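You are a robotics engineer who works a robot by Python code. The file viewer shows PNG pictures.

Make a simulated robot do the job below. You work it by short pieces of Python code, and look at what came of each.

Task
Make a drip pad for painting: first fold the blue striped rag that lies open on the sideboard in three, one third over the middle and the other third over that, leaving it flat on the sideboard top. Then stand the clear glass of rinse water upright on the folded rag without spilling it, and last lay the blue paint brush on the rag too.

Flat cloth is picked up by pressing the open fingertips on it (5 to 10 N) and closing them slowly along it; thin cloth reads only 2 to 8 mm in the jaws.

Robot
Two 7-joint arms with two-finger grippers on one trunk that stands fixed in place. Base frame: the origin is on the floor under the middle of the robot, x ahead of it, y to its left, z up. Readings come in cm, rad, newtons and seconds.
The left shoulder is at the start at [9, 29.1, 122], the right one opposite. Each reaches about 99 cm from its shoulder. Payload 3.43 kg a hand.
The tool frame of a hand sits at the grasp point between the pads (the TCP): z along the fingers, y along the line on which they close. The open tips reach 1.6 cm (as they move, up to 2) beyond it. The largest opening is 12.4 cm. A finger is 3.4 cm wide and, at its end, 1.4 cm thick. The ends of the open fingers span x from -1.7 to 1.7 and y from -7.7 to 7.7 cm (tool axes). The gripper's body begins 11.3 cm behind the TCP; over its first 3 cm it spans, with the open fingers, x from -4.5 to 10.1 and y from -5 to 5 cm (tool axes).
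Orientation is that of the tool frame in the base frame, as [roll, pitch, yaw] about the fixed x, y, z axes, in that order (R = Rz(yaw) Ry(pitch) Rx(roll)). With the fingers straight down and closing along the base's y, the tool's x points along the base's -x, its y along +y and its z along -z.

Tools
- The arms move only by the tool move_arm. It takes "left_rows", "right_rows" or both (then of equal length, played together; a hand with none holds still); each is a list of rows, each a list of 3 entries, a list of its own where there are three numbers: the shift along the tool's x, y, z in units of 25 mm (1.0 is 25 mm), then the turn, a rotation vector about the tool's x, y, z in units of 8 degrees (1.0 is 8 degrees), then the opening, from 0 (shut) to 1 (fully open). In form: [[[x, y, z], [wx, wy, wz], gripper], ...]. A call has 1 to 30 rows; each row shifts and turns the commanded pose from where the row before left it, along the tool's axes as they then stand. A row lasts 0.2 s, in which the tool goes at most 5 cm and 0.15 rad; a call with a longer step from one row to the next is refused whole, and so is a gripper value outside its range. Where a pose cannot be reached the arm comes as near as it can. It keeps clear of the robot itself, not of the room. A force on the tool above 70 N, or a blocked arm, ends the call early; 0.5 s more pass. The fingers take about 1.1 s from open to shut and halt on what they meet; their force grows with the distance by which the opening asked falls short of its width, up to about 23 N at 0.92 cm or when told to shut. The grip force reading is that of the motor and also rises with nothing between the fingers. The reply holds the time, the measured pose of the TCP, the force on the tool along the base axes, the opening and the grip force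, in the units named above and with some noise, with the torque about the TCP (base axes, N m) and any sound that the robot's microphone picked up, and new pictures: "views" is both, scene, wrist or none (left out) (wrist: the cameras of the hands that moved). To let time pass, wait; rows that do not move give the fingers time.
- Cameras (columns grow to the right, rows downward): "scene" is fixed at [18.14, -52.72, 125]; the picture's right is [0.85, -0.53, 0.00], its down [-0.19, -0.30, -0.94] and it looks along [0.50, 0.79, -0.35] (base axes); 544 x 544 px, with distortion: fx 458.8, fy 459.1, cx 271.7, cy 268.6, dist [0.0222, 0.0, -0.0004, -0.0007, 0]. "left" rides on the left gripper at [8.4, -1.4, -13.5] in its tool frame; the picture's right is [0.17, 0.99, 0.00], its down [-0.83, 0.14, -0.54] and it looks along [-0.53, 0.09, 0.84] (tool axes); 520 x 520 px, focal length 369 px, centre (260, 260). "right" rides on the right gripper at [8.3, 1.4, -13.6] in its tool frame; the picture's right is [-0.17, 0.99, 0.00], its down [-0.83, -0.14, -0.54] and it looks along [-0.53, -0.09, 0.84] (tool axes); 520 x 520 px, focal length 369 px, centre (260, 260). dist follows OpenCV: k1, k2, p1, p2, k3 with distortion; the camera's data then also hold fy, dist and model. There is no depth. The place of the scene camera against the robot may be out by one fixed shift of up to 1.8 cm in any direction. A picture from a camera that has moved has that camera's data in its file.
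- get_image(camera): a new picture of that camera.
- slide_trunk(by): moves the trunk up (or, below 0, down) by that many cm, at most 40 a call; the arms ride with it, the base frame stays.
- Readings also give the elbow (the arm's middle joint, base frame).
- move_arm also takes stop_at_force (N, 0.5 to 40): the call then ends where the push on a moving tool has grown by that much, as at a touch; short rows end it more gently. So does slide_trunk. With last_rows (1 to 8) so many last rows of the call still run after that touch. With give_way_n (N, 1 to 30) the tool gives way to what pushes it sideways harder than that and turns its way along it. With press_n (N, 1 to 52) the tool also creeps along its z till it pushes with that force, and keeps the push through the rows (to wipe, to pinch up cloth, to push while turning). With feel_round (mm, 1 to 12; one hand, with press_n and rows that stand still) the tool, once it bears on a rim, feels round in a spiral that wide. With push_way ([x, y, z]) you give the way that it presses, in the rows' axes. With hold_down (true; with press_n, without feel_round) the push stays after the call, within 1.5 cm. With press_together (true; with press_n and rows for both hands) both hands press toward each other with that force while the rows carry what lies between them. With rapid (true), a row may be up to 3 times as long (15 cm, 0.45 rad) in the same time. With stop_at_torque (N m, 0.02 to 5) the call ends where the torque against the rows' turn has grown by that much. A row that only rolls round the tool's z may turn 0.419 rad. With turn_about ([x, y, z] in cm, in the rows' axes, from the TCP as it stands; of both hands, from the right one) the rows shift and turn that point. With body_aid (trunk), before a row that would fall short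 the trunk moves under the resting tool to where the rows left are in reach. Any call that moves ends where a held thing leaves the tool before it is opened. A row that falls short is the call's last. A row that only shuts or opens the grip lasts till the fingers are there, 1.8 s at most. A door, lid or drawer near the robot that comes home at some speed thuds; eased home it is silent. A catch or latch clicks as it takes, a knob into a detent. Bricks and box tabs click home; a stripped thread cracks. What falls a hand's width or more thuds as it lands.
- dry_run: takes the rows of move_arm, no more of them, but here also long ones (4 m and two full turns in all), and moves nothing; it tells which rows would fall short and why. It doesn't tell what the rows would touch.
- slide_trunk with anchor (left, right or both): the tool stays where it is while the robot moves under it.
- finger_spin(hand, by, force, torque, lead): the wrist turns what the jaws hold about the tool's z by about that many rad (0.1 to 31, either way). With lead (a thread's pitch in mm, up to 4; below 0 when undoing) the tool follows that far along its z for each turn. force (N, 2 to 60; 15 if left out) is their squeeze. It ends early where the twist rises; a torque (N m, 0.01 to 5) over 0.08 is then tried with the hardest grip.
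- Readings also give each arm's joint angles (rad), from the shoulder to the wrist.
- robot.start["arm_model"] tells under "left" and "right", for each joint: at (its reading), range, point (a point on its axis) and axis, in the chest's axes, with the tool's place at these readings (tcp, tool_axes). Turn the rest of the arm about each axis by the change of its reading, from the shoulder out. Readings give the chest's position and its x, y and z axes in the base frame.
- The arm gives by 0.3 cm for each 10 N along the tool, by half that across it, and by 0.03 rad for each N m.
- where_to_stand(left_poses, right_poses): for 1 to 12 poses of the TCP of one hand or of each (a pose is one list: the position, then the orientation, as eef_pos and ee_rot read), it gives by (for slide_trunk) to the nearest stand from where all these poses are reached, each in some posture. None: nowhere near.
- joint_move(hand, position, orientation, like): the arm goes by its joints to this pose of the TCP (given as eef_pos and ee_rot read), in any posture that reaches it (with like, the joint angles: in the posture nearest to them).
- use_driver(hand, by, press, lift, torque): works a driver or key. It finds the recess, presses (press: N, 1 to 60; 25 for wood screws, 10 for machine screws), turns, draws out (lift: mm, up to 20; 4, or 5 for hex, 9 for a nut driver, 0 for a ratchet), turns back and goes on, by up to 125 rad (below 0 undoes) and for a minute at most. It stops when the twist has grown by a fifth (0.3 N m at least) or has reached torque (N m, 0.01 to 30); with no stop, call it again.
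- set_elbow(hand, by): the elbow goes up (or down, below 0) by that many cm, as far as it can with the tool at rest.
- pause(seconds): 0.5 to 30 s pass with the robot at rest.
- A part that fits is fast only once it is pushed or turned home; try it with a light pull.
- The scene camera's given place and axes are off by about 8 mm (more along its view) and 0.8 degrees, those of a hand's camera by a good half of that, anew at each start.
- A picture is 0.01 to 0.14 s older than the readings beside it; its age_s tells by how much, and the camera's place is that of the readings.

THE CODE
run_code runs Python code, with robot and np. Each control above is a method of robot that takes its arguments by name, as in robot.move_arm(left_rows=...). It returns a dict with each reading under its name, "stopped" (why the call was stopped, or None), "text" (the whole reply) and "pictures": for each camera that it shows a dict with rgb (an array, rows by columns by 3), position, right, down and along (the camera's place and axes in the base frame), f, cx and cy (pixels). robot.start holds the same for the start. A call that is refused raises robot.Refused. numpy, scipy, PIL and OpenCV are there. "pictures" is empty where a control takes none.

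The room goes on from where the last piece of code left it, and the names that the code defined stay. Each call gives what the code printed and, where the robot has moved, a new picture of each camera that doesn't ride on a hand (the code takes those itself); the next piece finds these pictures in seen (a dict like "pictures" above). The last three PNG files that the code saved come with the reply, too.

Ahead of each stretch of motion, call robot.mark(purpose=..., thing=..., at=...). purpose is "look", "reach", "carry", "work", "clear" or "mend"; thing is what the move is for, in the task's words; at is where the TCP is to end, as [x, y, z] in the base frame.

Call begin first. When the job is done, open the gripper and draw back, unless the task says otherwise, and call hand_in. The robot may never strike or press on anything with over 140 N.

Request:
begin()

```text
The code runs in /workdir/runs/start0.
clock: 0.0
left_eef_pos: [53.01, 32.62, 107.64]
left_ee_rot: [-3.141, 0.0, 3.141]
left_wrist_force: [0.0, -0.2, -0.1]
left_moment: [0.01, -0.01, 0.0]
left_gripper_width: 12.4
left_gripper_force: 0.0
left_joint angles: [2.831, 0.742, -2.014, 1.911, -1.459, 0.487, 2.653]
left_elbow: [33.17, 53.32, 140.59]
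right_eef_pos: [50.66, -7.17, 108.47]
right_ee_rot: [3.14, 0.003, 3.14]
right_wrist_force: [0.2, 0.0, 0.6]
right_moment: [-0.01, 0.01, 0.0]
right_gripper_width: 12.4
right_gripper_force: 0.1
right_joint angles: [2.96, 0.143, -2.098, 1.848, -0.965, 0.682, -3.011]
right_elbow: [36.04, -31.87, 149.14]
trunk travel left (down, up): [-37.5, 21.6]
chest position: [7.28, -0.02, 123.07]
chest axes: [[0.8466, 0.0002, -0.5323], [-0.0002, 1.0, 0.0], [0.5323, 0.0001, 0.8466]]
at 0 s; pictures: scene
```

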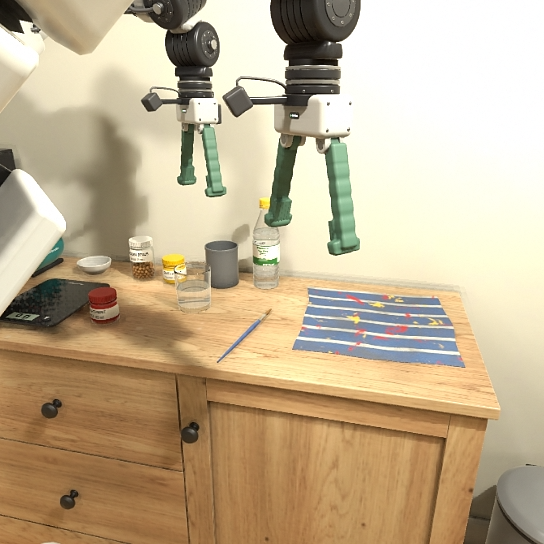

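```python
import numpy as np, cv2, json
from PIL import Image
print(robot.start.keys())
for k,v in robot.start.items():
    if k not in('pictures','text'): print(k, v)
P={}
for c in ['scene','left','right']:
    r=robot.get_image(camera=c)
    print(r.keys())
    p=r['pictures'][c]; P[c]=p
    print({k:v for k,v in p.items() if k!='rgb'})
    Image.fromarray(p['rgb']).resize((1088,1088) if c=='scene' else (1040,1040),Image.LANCZOS).save(f'{c}0.png')
```

```text
dict_keys(['stopped', 'text', 'clock', 'left_eef_pos', 'left_ee_rot', 'left_wrist_force', 'left_moment', 'left_gripper_width', 'left_gripper_force', 'left_joint angles', 'left_elbow', 'right_eef_pos', 'right_ee_rot', 'right_wrist_force', 'right_moment', 'right_gripper_width', 'right_gripper_force', 'right_joint angles', 'right_elbow', 'trunk travel left (down, up)', 'chest position', 'chest axes', 'pictures', 'arm_model'])
stopped None
clock 0.0
left_eef_pos [53.01, 32.62, 107.64]
left_ee_rot [-3.141, 0.0, 3.141]
left_wrist_force [0.0, -0.2, -0.1]
left_moment [0.01, -0.01, 0.0]
left_gripper_width 12.4
left_gripper_force 0.0
left_joint angles [2.831, 0.742, -2.014, 1.911, -1.459, 0.487, 2.653]
left_elbow [33.17, 53.32, 140.59]
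right_eef_pos [50.66, -7.17, 108.47]
right_ee_rot [3.14, 0.003, 3.14]
right_wrist_force [0.2, 0.0, 0.6]
right_moment [-0.01, 0.01, 0.0]
right_gripper_width 12.4
right_gripper_force 0.1
right_joint angles [2.96, 0.143, -2.098, 1.848, -0.965, 0.682, -3.011]
right_elbow [36.04, -31.87, 149.14]
trunk travel left (down, up) [-37.5, 21.6]
chest position [7.28, -0.02, 123.07]
chest axes [[0.8466, 0.0002, -0.5323], [-0.0002, 1.0, 0.0], [0.5323, 0.0001, 0.8466]]
arm_model {'left': {'at': [2.8304, 0.74142, -2.01394, 1.91044, -1.45997, 0.48764, 2.65325], 'range': [[-1.15192, 2.96706], [-0.40143, 2.56563], [-2.56563, 2.56563], [0.03491, 2.51327], [-1.46608, 1.46608], [-2.00713, 2.00713], [-3.00197, 3.00197]], 'point': [[2.0, 21.6, 0.0], [2.0, 29.1, 0.0], [4.61, 36.89, 8.1], [12.6, 52.95, 28.46], [27.27, 30.82, 36.29], [33.86, 32.59, 32.05], [36.79, 32.59, 27.4]], 'axis': [[0.0, -1.0, 0.0], [-0.952, 0.0, 0.3061], [-0.2258, -0.6754, -0.7021], [0.7714, 0.3162, -0.5522], [-0.4111, -0.4149, -0.8117], [-0.3974, 0.8829, -0.25], [-0.5322, 0.0001, 0.8466]], 'slides': [False, False, False, False, False, False, False], 'tcp': [46.9, 32.58, 11.31], 'tool_axes': [[-0.8466, -0.0004, -0.5322], [-0.0002, 1.0, -0.0003], [0.5322, -0.0001, -0.8466]]}, 'right': {'at': [2.96008, 0.14242, -2.09719, 1.849, -0.96569, 0.68207, -3.00999], 'range': [[-1.15192, 2.96706], [-0.40143, 2.56563], [-2.56563, 2.56563], [0.03491, 2.51327], [-1.46608, 1.46608], [-2.00713, 2.00713], [-3.00197, 3.00197]], 'point': [[2.0, -21.61, 0.0], [2.0, -29.1, 0.0], [4.06, -30.74, 11.24], [10.54, -31.81, 37.56], [23.84, -7.8, 34.04], [31.42, -7.15, 31.45], [34.36, -7.14, 26.81]], 'axis': [[0.0, -1.0, 0.0], [0.9836, 0.0, -0.1806], [0.1788, -0.142, 0.9736], [-0.8375, 0.4973, 0.2263], [0.3137, 0.0985, 0.9444], [-0.1085, 0.9918, -0.0674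], [0.5345, 0.0011, -0.8451]], 'slides': [False, False, False, False, False, False, False], 'tcp': [44.51, -7.12, 10.75], 'tool_axes': [[-0.8451, 0.0036, -0.5345], [0.0024, 1.0, 0.0028], [0.5345, 0.0011, -0.8451]]}}
dict_keys(['stopped', 'text', 'taken', 'pictures'])
{'position': array([ 18.14, -52.72, 125.  ]), 'right': array([ 0.8479, -0.5302,  0.    ]), 'down': array([-0.1864, -0.2981, -0.9362]), 'along': array([ 0.4964,  0.7937, -0.3516]), 'f': 458.8, 'cx': 271.7, 'cy': 268.6, 'fy': 459.1, 'dist': array([ 0.0222,  0.    , -0.0004, -0.0007,  0.    ]), 'model': 'radial', 'age_s': 0.061}
dict_keys(['stopped', 'text', 'taken', 'pictures'])
{'position': array([ 44.45,  31.18, 121.25]), 'right': array([-1.667e-01,  9.860e-01, -8.000e-04]), 'down': array([0.8301, 0.1408, 0.5396]), 'along': array([ 0.5321,  0.0891, -0.842 ]), 'f': 368.6, 'cx': 260.0, 'cy': 260.0, 'age_s': 0.026}
dict_keys(['stopped', 'text', 'taken', 'pictures'])
{'position': array([ 42.41,  -5.75, 121.99]), 'right': array([0.1697, 0.9855, 0.0023]), 'down': array([ 0.8278, -0.1438,  0.5423]), 'along': array([ 0.5348, -0.0901, -0.8401]), 'f': 368.6, 'cx': 260.0, 'cy': 260.0, 'age_s': 0.019}
at 0 s; pictures: scene0.png, left0.png, right0.png
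```

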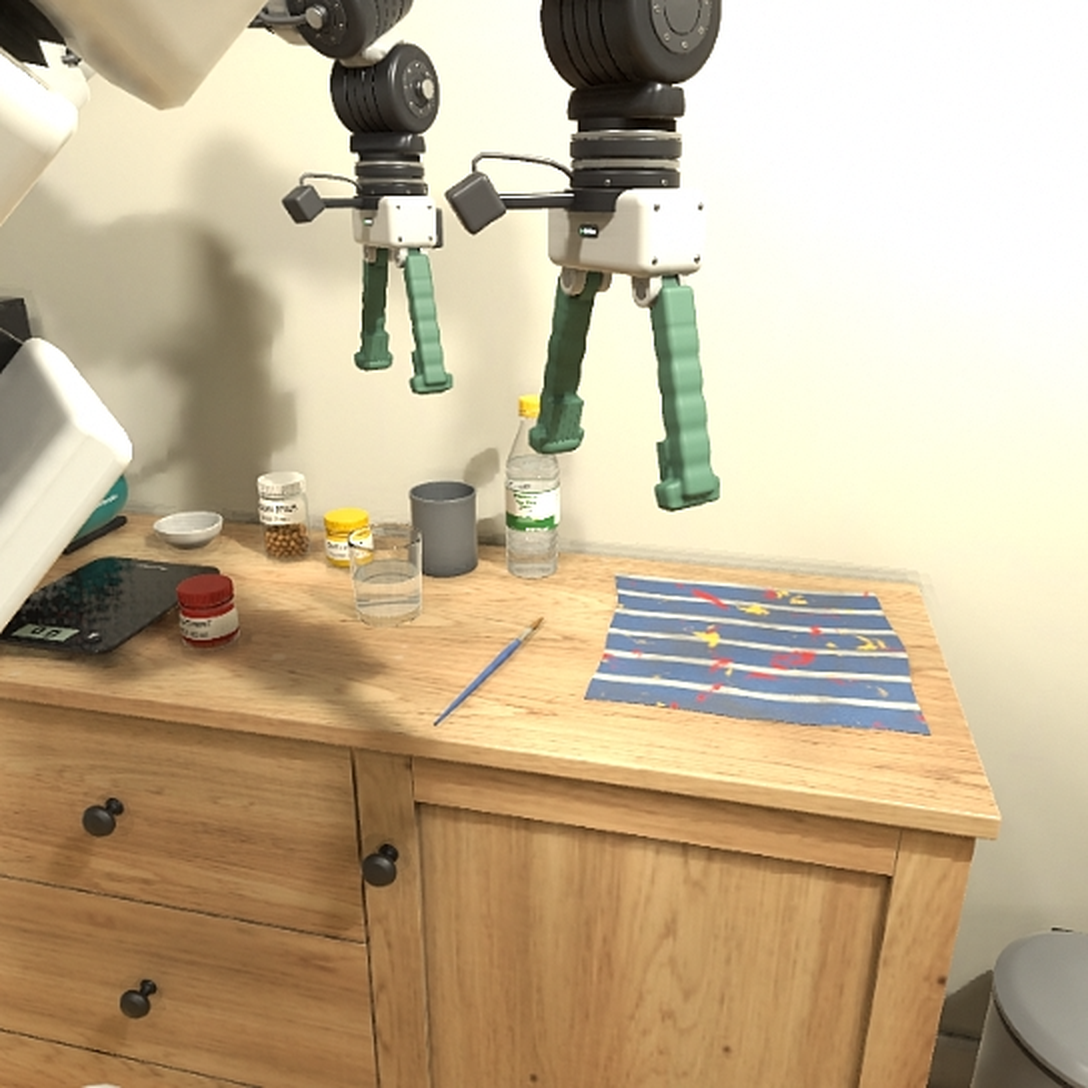

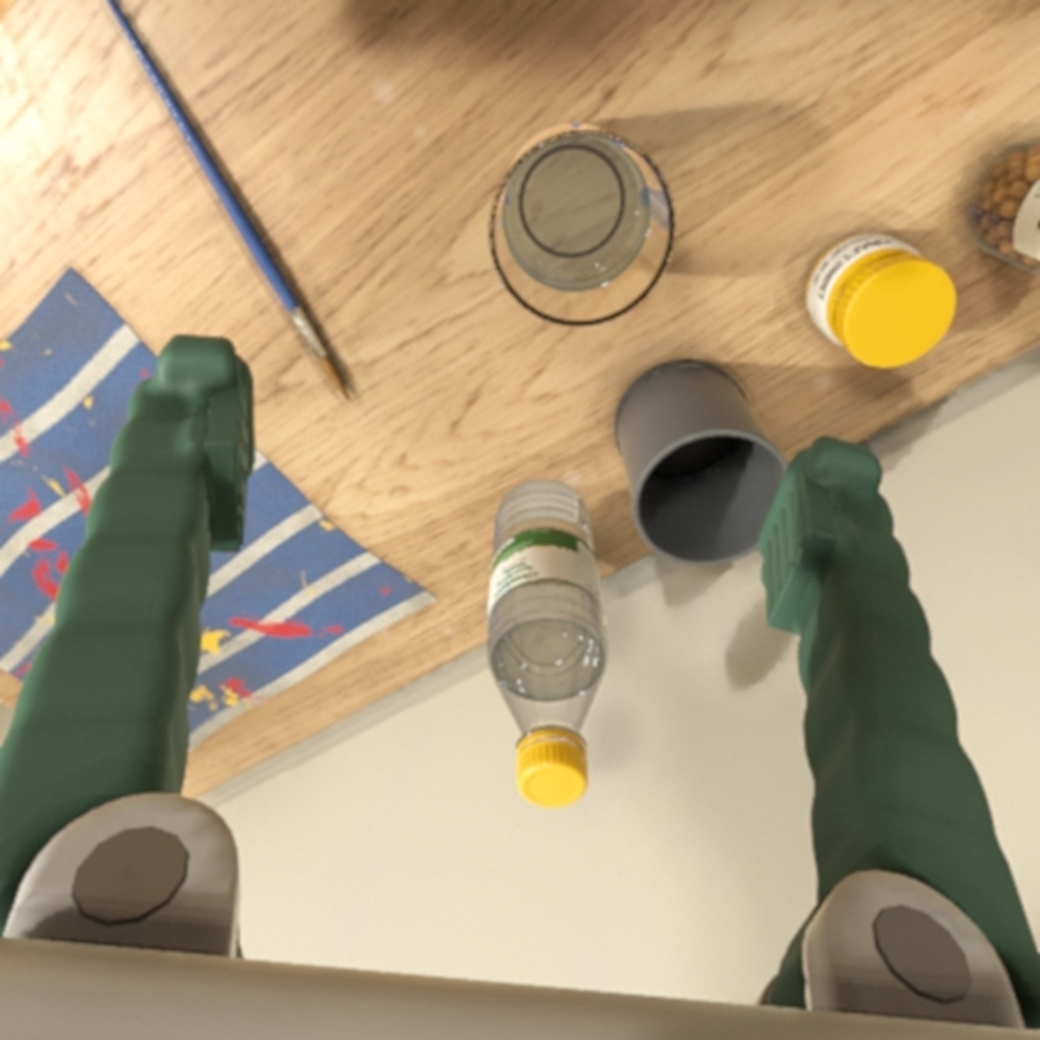

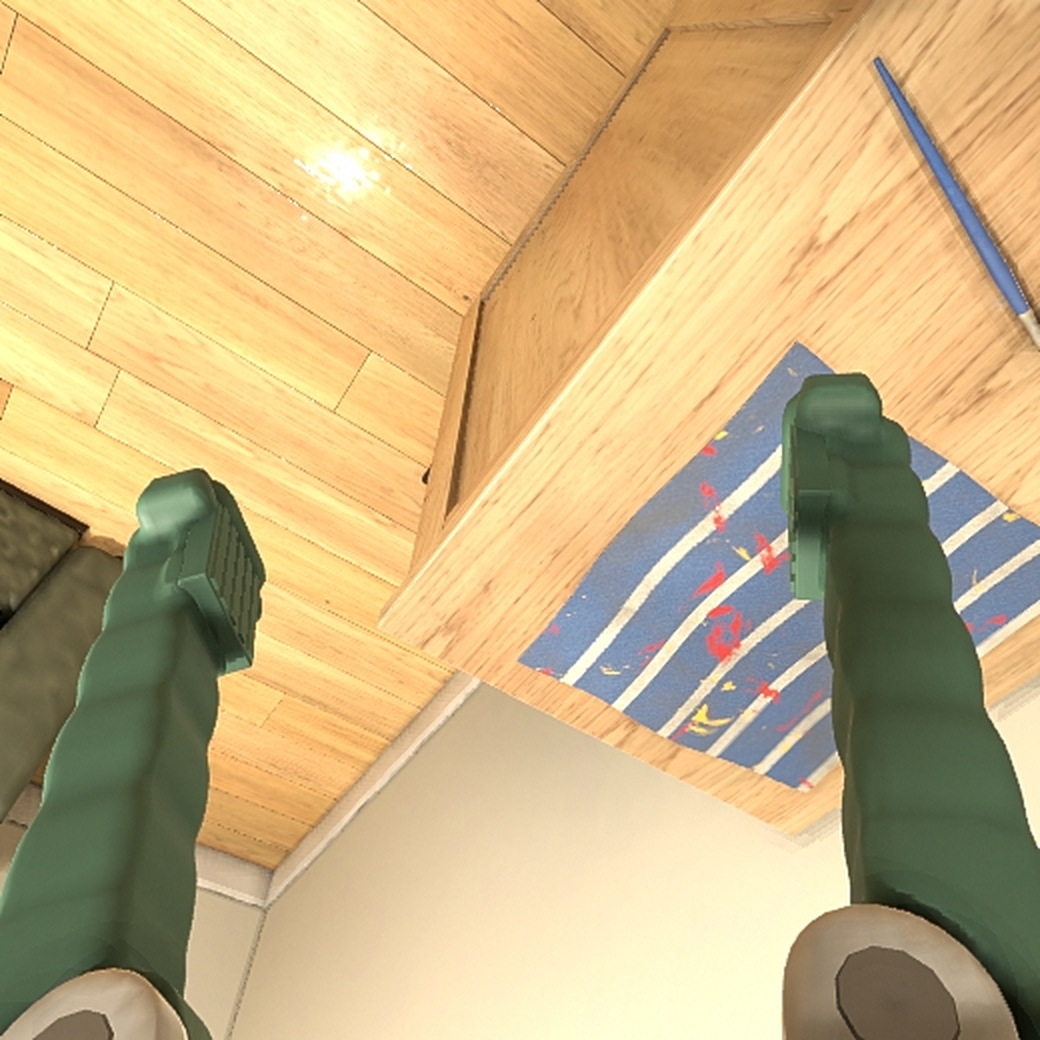

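```python
def ray(p,u,v):
    fy=p.get('fy',p['f'])
    if 'dist' in p and p['dist'] is not None:
        K=np.array([[p['f'],0,p['cx']],[0,fy,p['cy']],[0,0,1]])
        x,y=cv2.undistortPoints(np.array([[[u,v]]],float),K,np.array(p['dist'],float))[0,0]
    else: x,y=(u-p['cx'])/p['f'],(v-p['cy'])/fy
    d=x*np.array(p['right'])+y*np.array(p['down'])+np.array(p['along'])
    return np.array(p['position'],float),d/np.linalg.norm(d)
def proj(p,X):
    X=np.array(X,float)-np.array(p['position']); x=X@p['right']/(X@p['along']); y=X@p['down']/(X@p['along'])
    if 'dist' in p:
        k1,k2,p1,p2,k3=p['dist']; r2=x*x+y*y; s=1+k1*r2+k2*r2*r2+k3*r2**3
        x,y=x*s+2*p1*x*y+p2*(r2+2*x*x), y*s+p1*(r2+2*y*y)+2*p2*x*y
    return np.array([p['f']*x+p['cx'],p.get('fy',p['f'])*y+p['cy']])
def tri(obs):
    A=np.zeros((3,3));b=np.zeros(3);rs=[]
    for p,u,v in obs:
        o,d=ray(p,u,v);M=np.eye(3)-np.outer(d,d);A+=M;b+=M@o;rs.append((o,M))
    X=np.linalg.solve(A,b)
    return X,[round(float(np.linalg.norm(M@(X-o))),2) for o,M in rs]
def onz(p,u,v,z):
    o,d=ray(p,u,v);return o+d*(z-o[2])/d[2]
def h(u,v,s=2): return ((u+.5)/s-.5,(v+.5)/s-.5)
S,L,R_=P['scene'],P['left'],P['right']
np.set_printoptions(precision=2,suppress=True)
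pts={'A':[(S,585,698),(L,70,267),(R_,798,341)],'B':[(S,616,575),(L,437,599)],'C':[(S,877,595),(R_,806,791)],'D':[(S,930,733),(R_,518,661)],
'hend':[(S,436,724),(R_,877,59)],'btip':[(S,543,618),(L,350,398)],'ferr':[(S,519,641),(L,294,312),(R_,1024,314)],'corner':[(S,999,819),(R_,381,623)]}
for k,o in pts.items():
    print(k,*tri([(p,*h(u,v)) for p,u,v in o]))
    if len(o)==3: print('   LR',*tri([(p,*h(u,v)) for p,u,v in o[1:]]))
def crop(p,box,s,name):
    im=Image.fromarray(p['rgb']).crop(box); im=im.resize((im.width*s,im.height*s),Image.BICUBIC); im.save(name)
crop(S,(270,260,510,420),5,'c1.png'); crop(S,(140,230,300,380),7,'c2.png')
```

```text
A [59.43  8.09 80.71] [1.36, 1.32, 0.41]
   LR [59.26  8.1  79.33] [0.55, 0.55]
B [79.32 30.45 80.54] [1.35, 1.35]
C [101.99   9.61  80.75] [0.81, 0.81]
D [ 81.33 -12.69  81.47] [0.67, 0.67]
hend [46.05 10.03 82.47] [0.38, 0.38]
btip [64.42 23.74 81.45] [1.4, 1.4]
ferr [59.68 20.33 81.3 ] [1.26, 1.28, 0.41]
   LR [59.52 20.57 80.03] [0.59, 0.59]
corner [ 76.56 -22.15  80.79] [0.73, 0.73]
at 0 s; pictures: c1.png, c2.png
```

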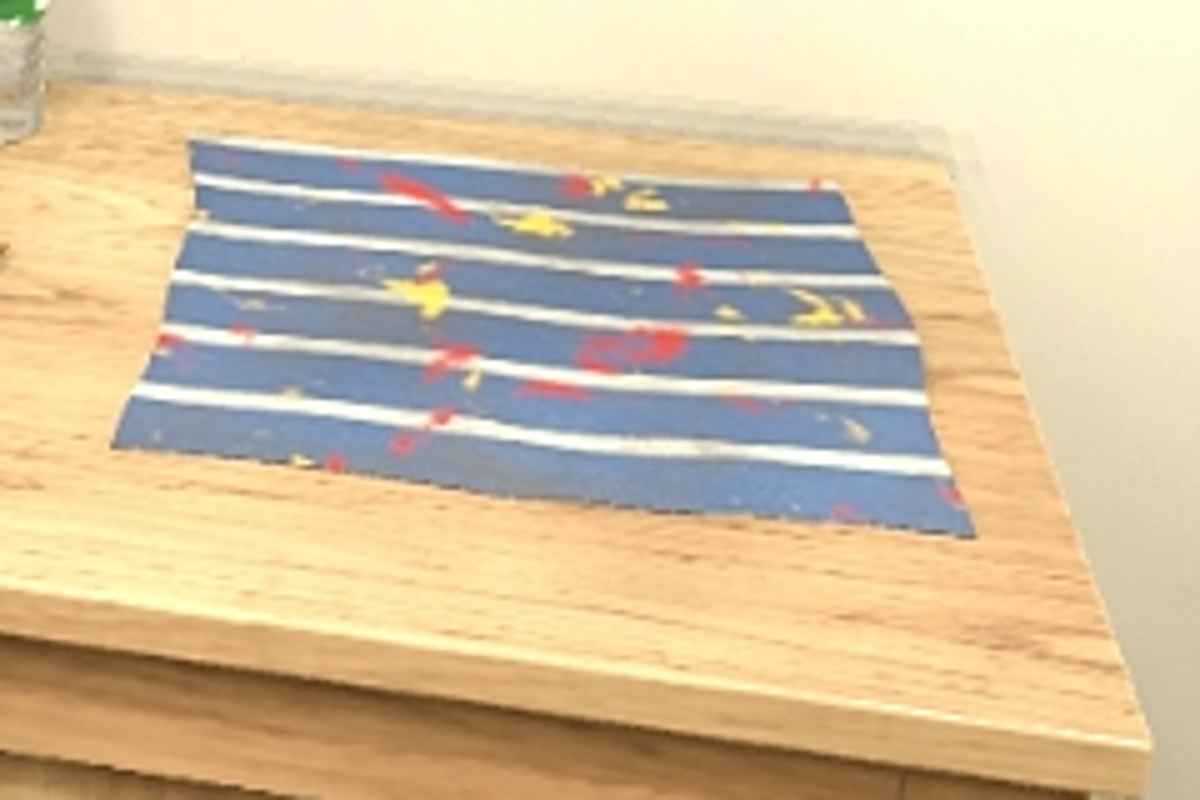

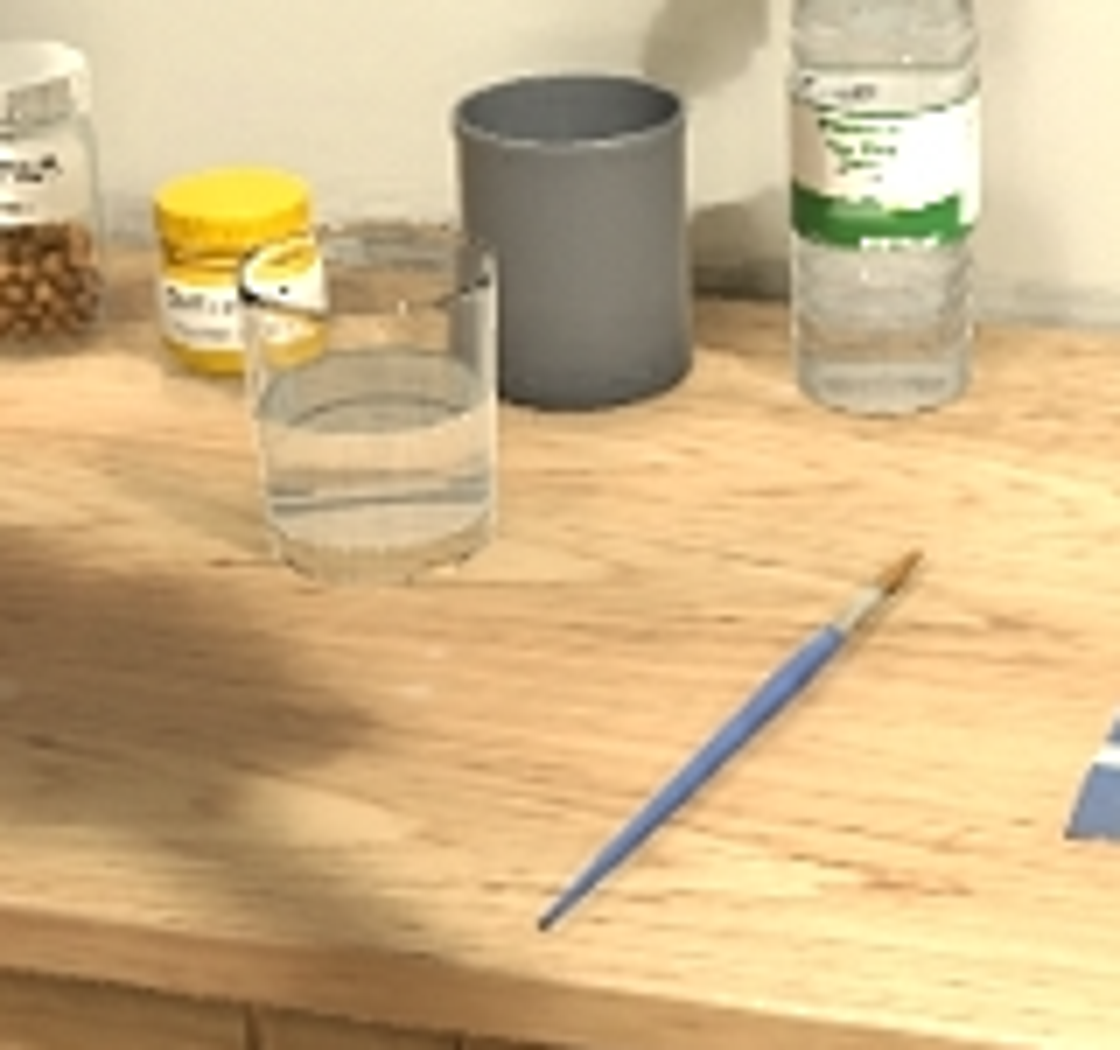

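```python
from scipy.spatial.transform import Rotation as Rot
from PIL import ImageDraw
def RM(rpy): return Rot.from_euler('xyz',rpy).as_matrix()
st=robot.start
def overlay(p,box,s,name,pts,col='red'):
    im=Image.fromarray(p['rgb']).crop(box); im=im.resize((im.width*s,im.height*s),Image.BICUBIC); d=ImageDraw.Draw(im)
    for X in pts:
        u,v=proj(p,X); u=(u+.5-box[0])*s; v=(v+.5-box[1])*s
        d.ellipse((u-3,v-3,u+3,v+3),fill=col)
    im.save(name)
tips=[]
for hd in['left','right']:
    p=np.array(st[hd+'_eef_pos']);Rm=RM(st[hd+'_ee_rot'])
    for x in(-1.7,1.7):
        for y in(-7.7,-6.2,6.2,7.7): tips.append(p+Rm@np.array([x,y,1.6]))
overlay(S,(160,150,380,270),6,'c1.png',tips)
overlay(L,(0,120,520,400),2,'c2.png',tips[:8]); overlay(R_,(0,120,520,400),2,'c3.png',tips[8:])
A,B,C,D=[np.array(x) for x in([59.4,8.1],[79.5,30.5],[102,9.6],[81.3,-12.7])]
def pose(xy,z,yawdeg,Rt=None):
    Rm=Rot.from_euler('z',yawdeg,degrees=True).as_matrix()@np.diag([-1,1,-1.])
    if Rt is not None: Rm=Rt@Rm
    return [xy[0],xy[1],z]+list(Rot.from_matrix(Rm).as_euler('xyz'))
for name,pl,pr in [('AB',pose(A+(B-A)*.8,82,47),pose(A+(B-A)*.2,82,47)),('DC',pose(D+(C-D)*.8,82,47),pose(D+(C-D)*.2,82,47)),
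   ('AD',pose(A+(D-A)*.2,82,-43),pose(A+(D-A)*.8,82,-43)),('BC',pose(B+(C-B)*.2,82,-43),pose(B+(C-B)*.8,82,-43))]:
    r=robot.where_to_stand(left_poses=[pl],right_poses=[pr]); print(name,r['text'])
    print('  L',robot.where_to_stand(left_poses=[pl])['text']); print('  R',robot.where_to_stand(right_poses=[pr])['text'])
```

```text
AB by: None
  L by: -20.0
  R by: None
DC by: None
  L by: None
  R by: None
AD by: -10.0
  L by: -10.0
  R by: -10.0
BC by: None
  L by: None
  R by: None
at 0 s; pictures: scene, c1.png, c2.png, c3.png
```

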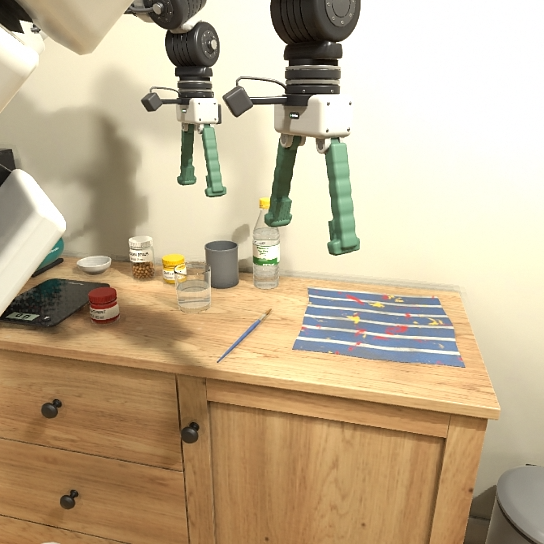

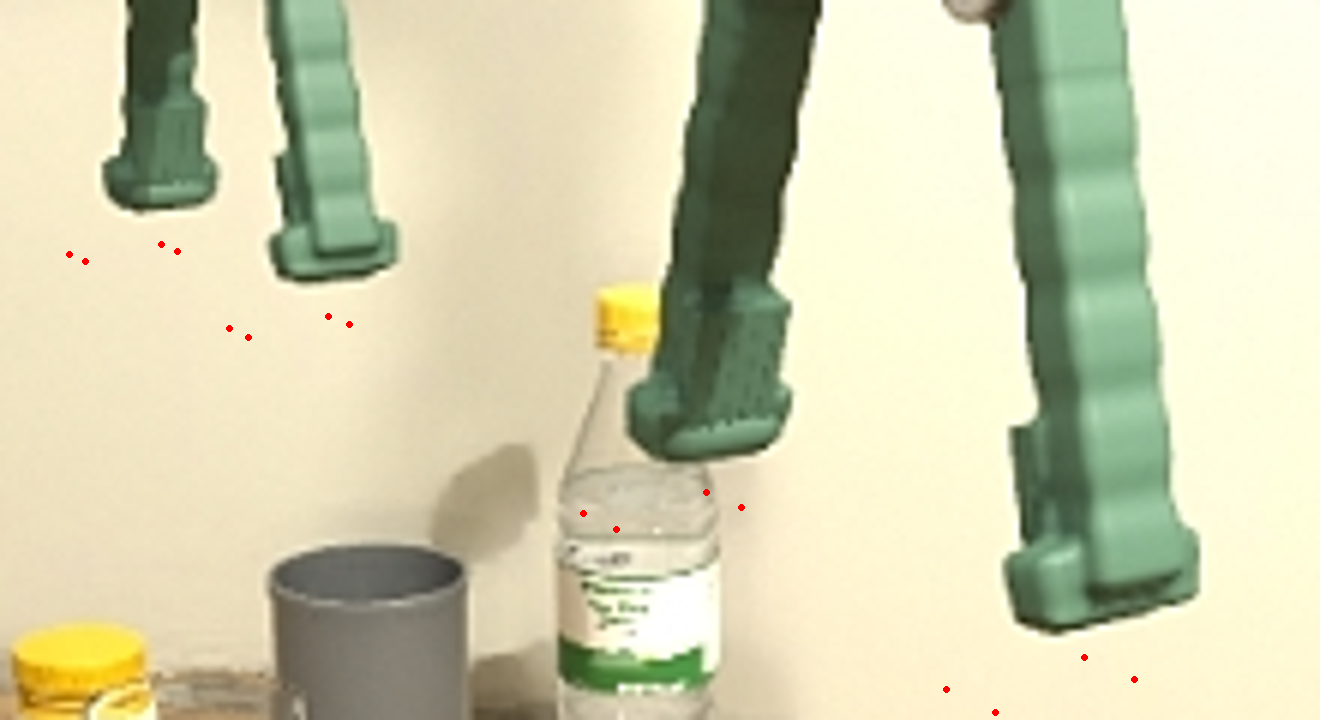

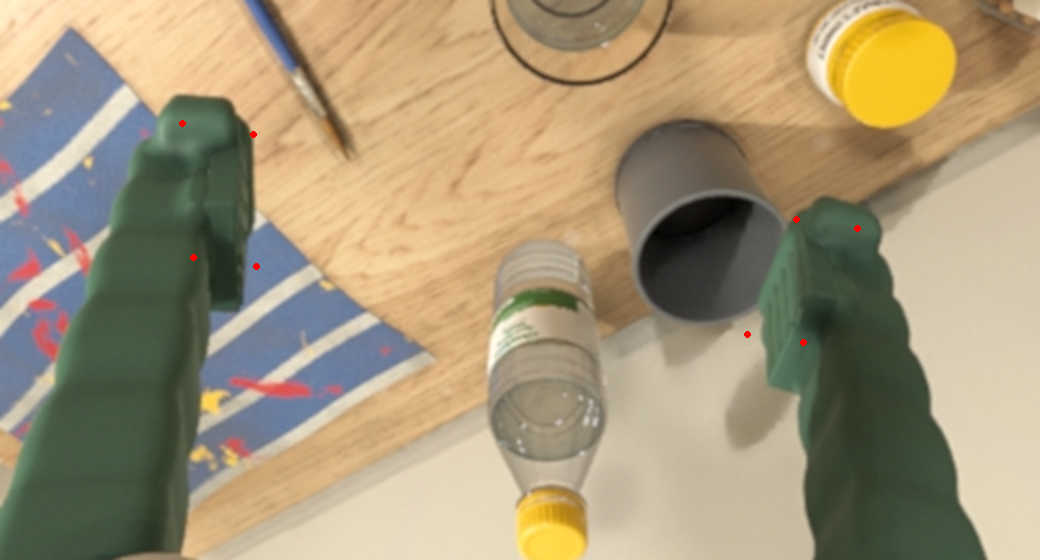

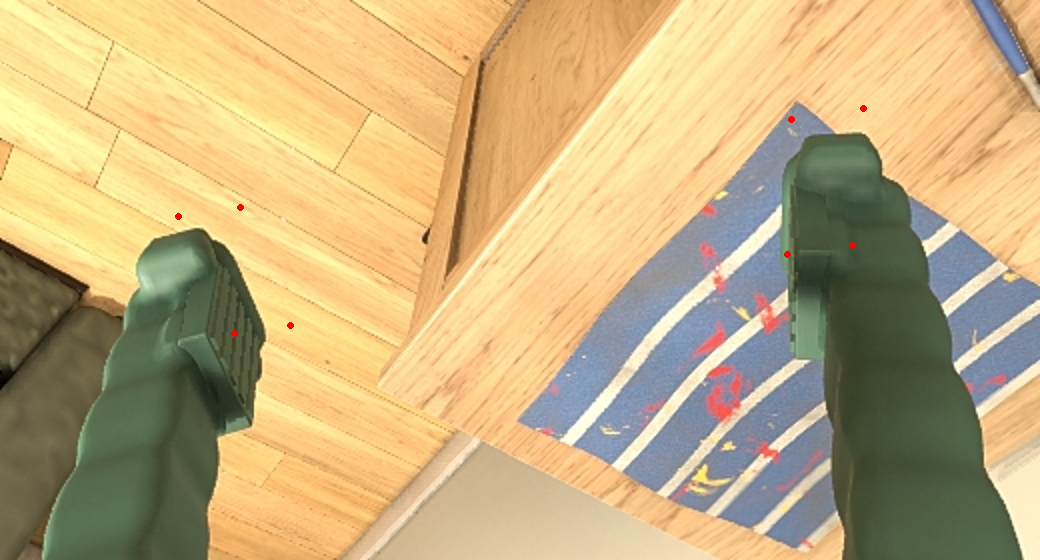

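```python
import time
def tiltR(dirdeg,deg):  # fingers lean toward horizontal direction dirdeg
    a=np.radians(dirdeg); ax=np.array([np.sin(a),-np.cos(a),0]); return Rot.from_rotvec(ax*np.radians(deg)).as_matrix()
print(tiltR(0,30)@np.array([0,0,-1]))
t0=time.time()
for tl in (0,30,50):
    out=[]
    for x in range(66,112,4):
        r=robot.where_to_stand(left_poses=[pose((x,29),82,0,tiltR(0,tl))]); out.append((x,r['by']))
    print(tl,out)
print(r, time.time()-t0)
```

```text
[ 0.5   0.   -0.87]
0 [(66, 0.0), (70, -10.0), (74, -20.0), (78, -20.0), (82, None), (86, None), (90, None), (94, None), (98, None), (102, None), (106, None), (110, None)]
30 [(66, 0.0), (70, 0.0), (74, 0.0), (78, 0.0), (82, -10.0), (86, -30.0), (90, -30.0), (94, -30.0), (98, -30.0), (102, None), (106, None), (110, None)]
50 [(66, 0.0), (70, 0.0), (74, 0.0), (78, 0.0), (82, 0.0), (86, -10.0), (90, -20.0), (94, -30.0), (98, -30.0), (102, -30.0), (106, None), (110, None)]
{'stopped': None, 'text': 'by: None', 'by': None, 'pictures': {}} 6.208042144775391
at 0 s; pictures: scene
```

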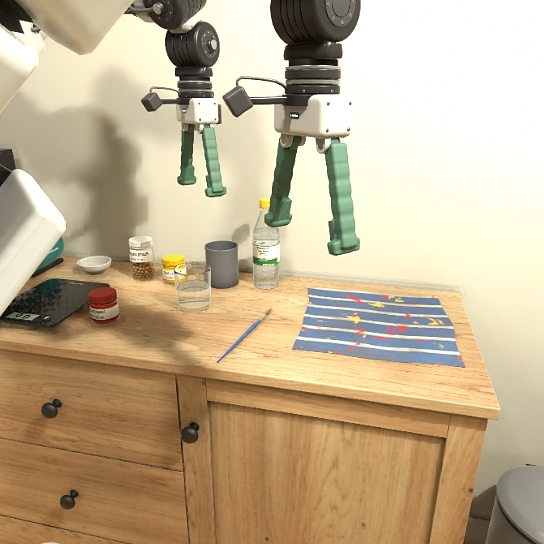

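```python
from scipy.optimize import least_squares
# average a few frames for sharper pictures
def avg(c,n=4):
    ps=[robot.get_image(camera=c)['pictures'][c] for _ in range(n)]
    p=dict(ps[0]); p['rgb']=np.mean([q['rgb'] for q in ps],0).round().astype(np.uint8)
    for k in('position','right','down','along'): p[k]=np.mean([q[k] for q in ps],0)
    return p
S,L,R_=avg('scene'),avg('left'),avg('right')
crop(L,(0,110,260,400),4,'c1.png'); crop(R_,(240,150,520,430),4,'c2.png'); crop(S,(280,275,480,380),6,'c3.png')
```

```text
at 0 s; pictures: c1.png, c2.png, c3.png
```

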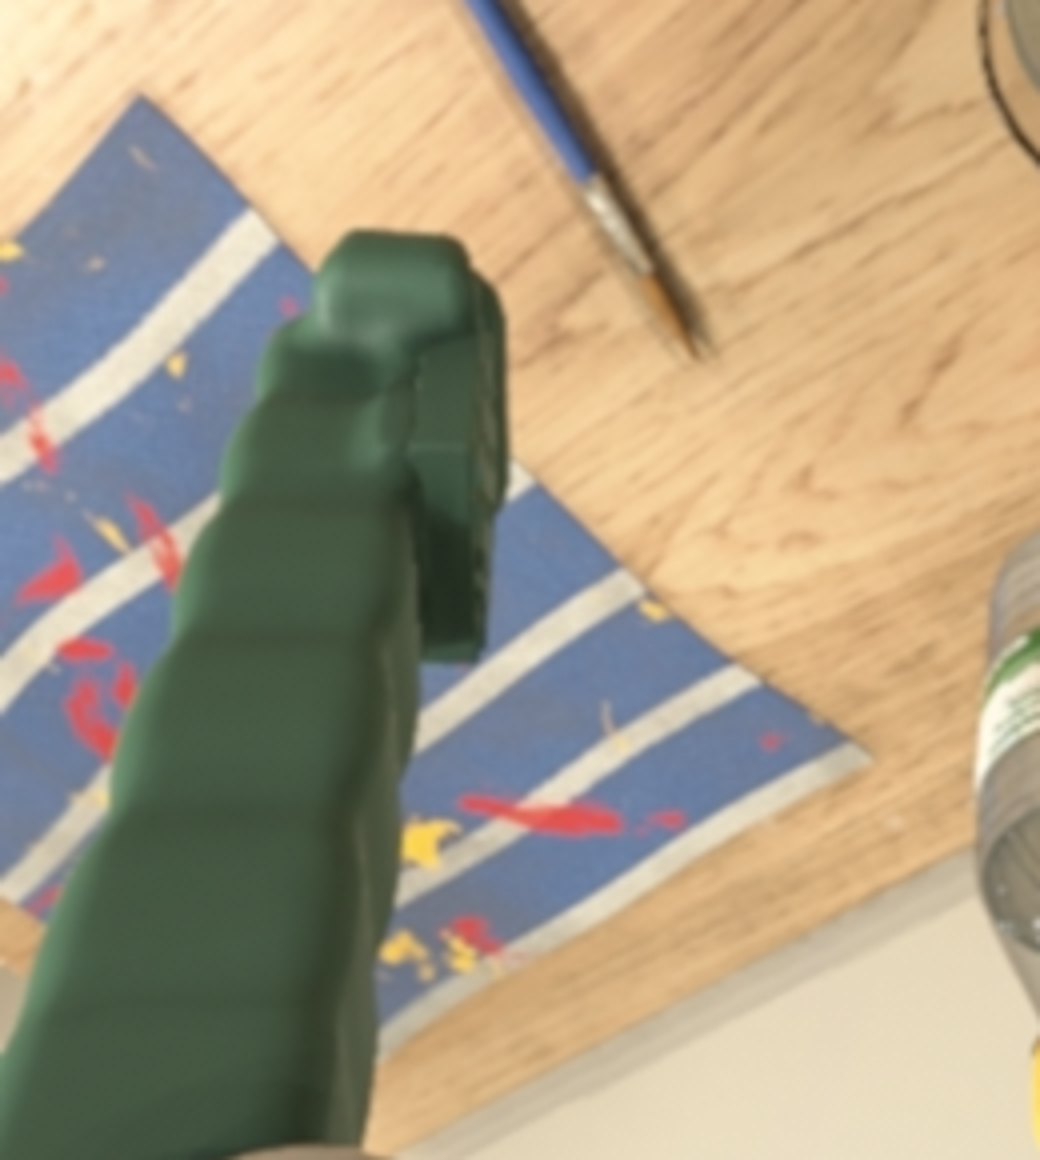

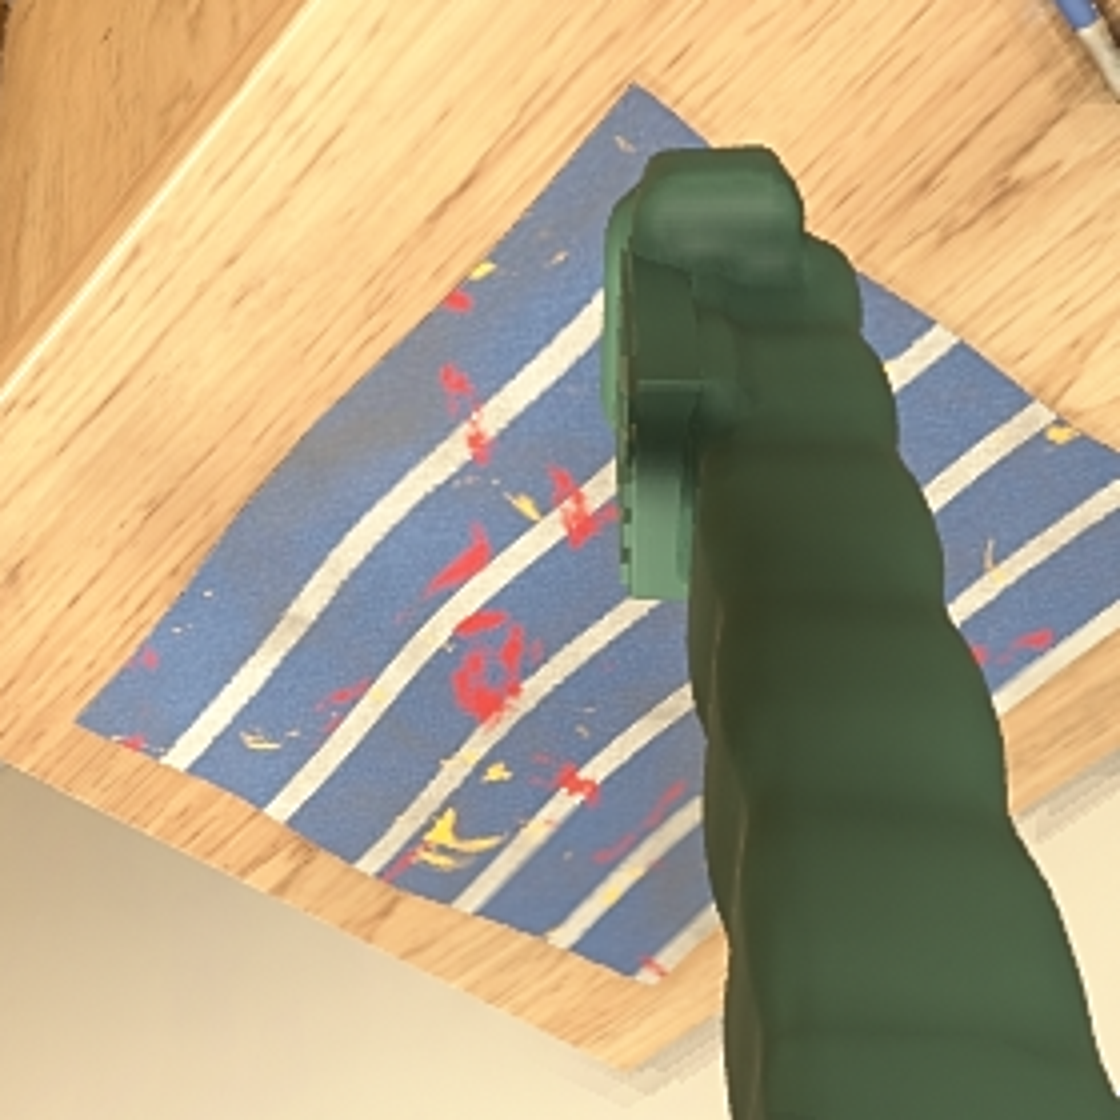

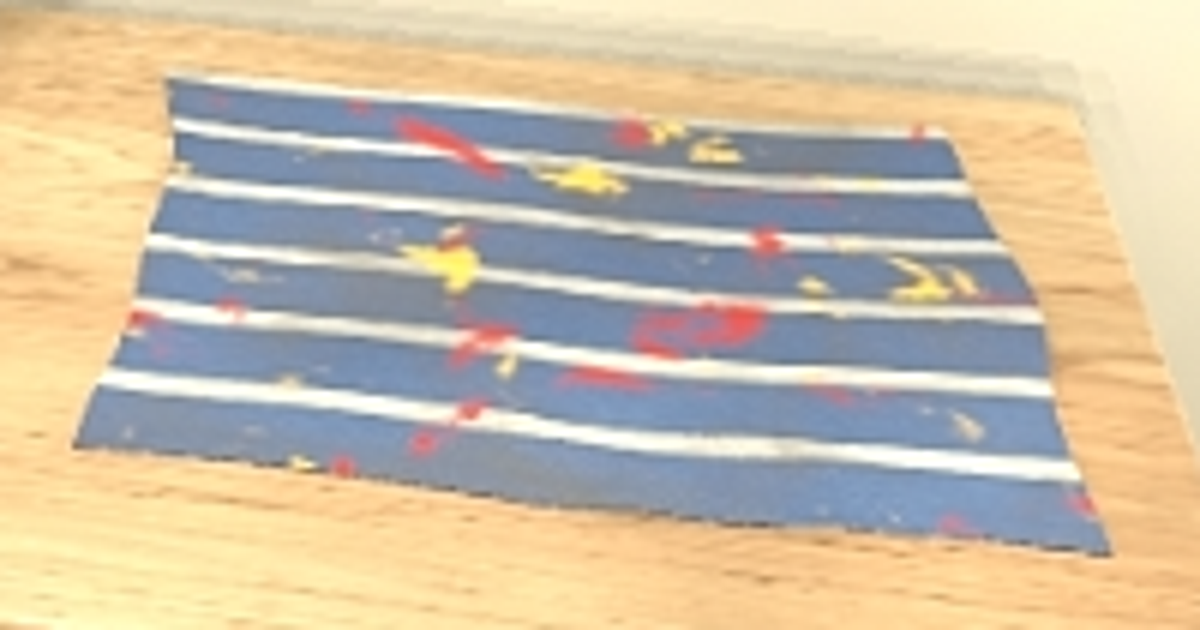

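```python
def cp(o,s): return lambda u,v:(o[0]+(u+.5)/s-.5,o[1]+(v+.5)/s-.5)
l4,r4,s6,s7,x2,sf=cp((0,110),4),cp((240,150),4),cp((280,275),6),cp((140,230),7),cp((0,0),2),cp((160,150),6)
views={'S0':('scene',S),'L0':('left',L),'R0':('right',R_)}
# name:(height over table or None, {view:(u,v)})
OB={'A':(.15,{'L0':l4(140,92),'R0':r4(633,81),'S0':s6(72,447)}),'B':(.15,{'L0':l4(874,762),'S0':s6(165,74)}),
'C':(.15,{'R0':r4(657,984),'S0':s6(945,130)}),'D':(.15,{'R0':r4(75,720),'S0':s6(1113,555)}),
'y1':(.15,{'L0':l4(5,250),'R0':r4(482,269),'S0':s6(300,462)}),'r1':(.15,{'R0':r4(457,298),'S0':s6(342,466)}),
'r2':(.15,{'L0':l4(42,450),'R0':r4(478,443),'S0':s6(470,411)}),'y2':(.15,{'L0':l4(110,533),'R0':r4(526,506),'S0':s6(507,367)}),
'y3':(.15,{'L0':l4(652,609),'R0':r4(1059,433),'S0':s6(180,168)}),'r3':(.15,{'L0':l4(668,821),'R0':r4(1035,640),'S0':s6(358,106)}),
'r4':(.15,{'R0':r4(577,783),'S0':s6(767,243)}),'y4':(.15,{'R0':r4(497,771),'S0':s6(813,287)}),
's1l':(.15,{'L0':l4(265,225),'S0':s6(100,378)}),'s4l':(.15,{'L0':l4(637,580),'R0':r4(1048,409),'S0':s6(166,184)}),
's1r':(.15,{'R0':r4(172,764),'S0':s6(1078,473)}),'s2r':(.15,{'R0':r4(276,814),'S0':s6(1052,389)}),
'mA':(.15,{'L0':l4(141,157),'R0':r4(626,144),'S0':s6(128,432)}),
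'ferr':(None,{'L0':l4(590,178),'R0':r4(1083,28),'S0':s7(840,628)}),'btip':(None,{'L0':l4(697,358),'S0':s7(922,550)}),
'hend':(None,{'R0':x2(877,59),'S0':s7(541,928)}),'tFR':(0,{'S0':x2(999,819),'R0':x2(381,623)}),'tBR':(0,{'R0':r4(630,1070),'S0':s6(1075,103)}),
'cap':(None,{'L0':x2(553,778),'S0':x2(535,399)}),'ylid':(None,{'L0':x2(899,313),'S0':s7(234,192)}),'cuprim':(None,{'L0':x2(712,496),'S0':s7(570,112)})}
def TP(r,hd): return np.array(r[hd+'_eef_pos']),RM(r[hd+'_ee_rot'])
known=[]
for hd,y,uv in[('left',6.95,sf(160,200)),('left',-6.95,sf(335,268)),('right',6.95,sf(712,443)),('right',-6.95,sf(1105,608))]:
    p,Rm=TP(st,hd); known.append(('S0',p+Rm@np.array([0,y,1.5]),uv,1.0))
fing=[('L0','left',-1,x2(200,337)),('L0','left',1,x2(838,440)),('R0','right',-1,x2(172,473)),('R0','right',1,x2(836,374))]
def corr(p,c):
    q=dict(p);M=np.stack([p['right'],p['down'],p['along']],1); q['position']=np.array(p['position'])+M@c[:3]
    M2=M@Rot.from_rotvec(c[3:6]).as_matrix(); q['right'],q['down'],q['along']=M2.T; return q
CI={'scene':0,'left':6,'right':12}
def BA(verbose=True):
    names=list(OB)
    X0=[tri([(views[v][1],*uv) for v,uv in OB[n][1].items()])[0] for n in names]
    def res(x):
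        cams={v:corr(p,x[CI[c]:CI[c]+6]) for v,(c,p) in views.items()}; zt=x[18]; f=x[19:22]; Xs=x[22:].reshape(-1,3); r=[]
        for n,X in zip(names,Xs):
            hh,o=OB[n]
            for v,uv in o.items(): r+=list((proj(cams[v],X)-uv)/(0.7 if n not in('cap',) else 2))
            if hh is not None: r.append((X[2]-zt-hh)/.12)
        for v,X,uv,s in known: r+=list((proj(cams[v],X)-uv)/s)
        for v,hd,sg,uv in fing:
            p,Rm=TP(st,hd); r+=list((proj(cams[v],p+Rm@(f*[1,sg,1]))-uv)/2.)
        r+=list((f-[1.7,6.9,1.2])/[.15,.2,.3])
        r+=list(x[0:3]/1.2)+list(x[3:6]/.01)
        for i in(6,12): r+=list(x[i:i+3]/.3)+list(x[i+3:i+6]/.006)
        if 'ZT_meas' in globals(): r.append((zt-ZT_meas)/.1)
        return np.array(r)
    s=least_squares(res,np.r_[np.zeros(18),80.5,1.7,6.9,1.2,np.ravel(X0)],loss='soft_l1',f_scale=2)
    x=s.x; cov=np.linalg.inv(s.jac.T@s.jac)
    if verbose:
        print('cost',s.cost,len(s.fun),'zt',x[18],np.sqrt(cov[18,18]),'f',x[19:22])
        for c,i in CI.items(): print(c,x[i:i+3],np.degrees(x[i+3:i+6]))
    return {c:x[i:i+6] for c,i in CI.items()},x[18],dict(zip(names,x[22:].reshape(-1,3)))
CC,ZT,PT=BA()
for k,v in PT.items(): print(k,v)
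Sc,Lc,Rc=corr(S,CC['scene']),corr(L,CC['left']),corr(R_,CC['right'])
def ortho(p,z,name=None,c=(72,14),half=45,n=1000,ang=-43.5):
    a=np.radians(ang);u=np.array([np.cos(a),np.sin(a)]);v=np.array([-np.sin(a),np.cos(a)])
    g=(np.arange(n)+.5)/n*2*half-half
    U,V=np.meshgrid(g,-g); X=np.stack([c[0]+U*u[0]+V*v[0],c[1]+U*u[1]+V*v[1],np.full_like(U,z)],-1)-p['position']
    w=X@p['along'];x=X@p['right']/w;y=X@p['down']/w
    if 'dist' in p:
        k1,k2,p1,p2,k3=p['dist']; r2=x*x+y*y; s=1+k1*r2; x,y=x*s+2*p1*x*y+p2*(r2+2*x*x), y*s+p1*(r2+2*y*y)+2*p2*x*y
    mx=(p['f']*x+p['cx']).astype('f4');my=(p.get('fy',p['f'])*y+p['cy']).astype('f4'); mx[w<=0]=-9
    im=cv2.remap(p['rgb'],mx,my,cv2.INTER_CUBIC)
    if name: Image.fromarray(im).save(name)
    return im
ortho(Sc,ZT,'c1.png',c=(60,24),half=55,n=1100);ortho(Lc,ZT,'c2.png',c=(60,24),half=55,n=1100);ortho(Rc,ZT,'c3.png',c=(60,24),half=55,n=1100);
```

```text
cost 20.273273981314475 174 zt 79.83936603006805 0.22562990395603638 f [1.74 7.2  1.06]
scene [-0.86  1.26  0.24] [-0.21 -0.27 -0.48]
left [ 0.05  0.82 -0.17] [-0.02 -0.07 -0.17]
right [ 0.27 -0.29 -0.03] [-0.07  0.21 -0.29]
A [59.28  8.26 79.93]
B [79.27 30.9  79.97]
C [101.67  10.75  79.94]
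D [ 81.5  -12.08  80.  ]
y1 [64.6   3.74 80.04]
r1 [65.53  2.94 80.03]
r2 [71.24  3.52 80.  ]
y2 [74.13  5.1  79.98]
y3 [74.01 22.8  80.03]
r3 [83.37 23.67 80.06]
r4 [88.16  7.07 80.  ]
y4 [86.97  3.93 79.99]
s1l [62.52 11.33 79.99]
s4l [72.96 22.27 79.99]
s1r [84.43 -8.69 80.01]
s2r [87.98 -4.93 80.  ]
mA [61.15  8.05 79.99]
ferr [59.55 20.66 80.36]
btip [64.41 23.94 80.47]
hend [45.67 11.59 79.81]
tFR [ 76.49 -21.68  79.72]
tBR [108.19   9.85  79.81]
cap [ 71.18  37.15 100.92]
ylid [52.69 51.24 86.06]
cuprim [62.45 44.14 89.37]
at 0 s; pictures: c1.png, c2.png, c3.png
```

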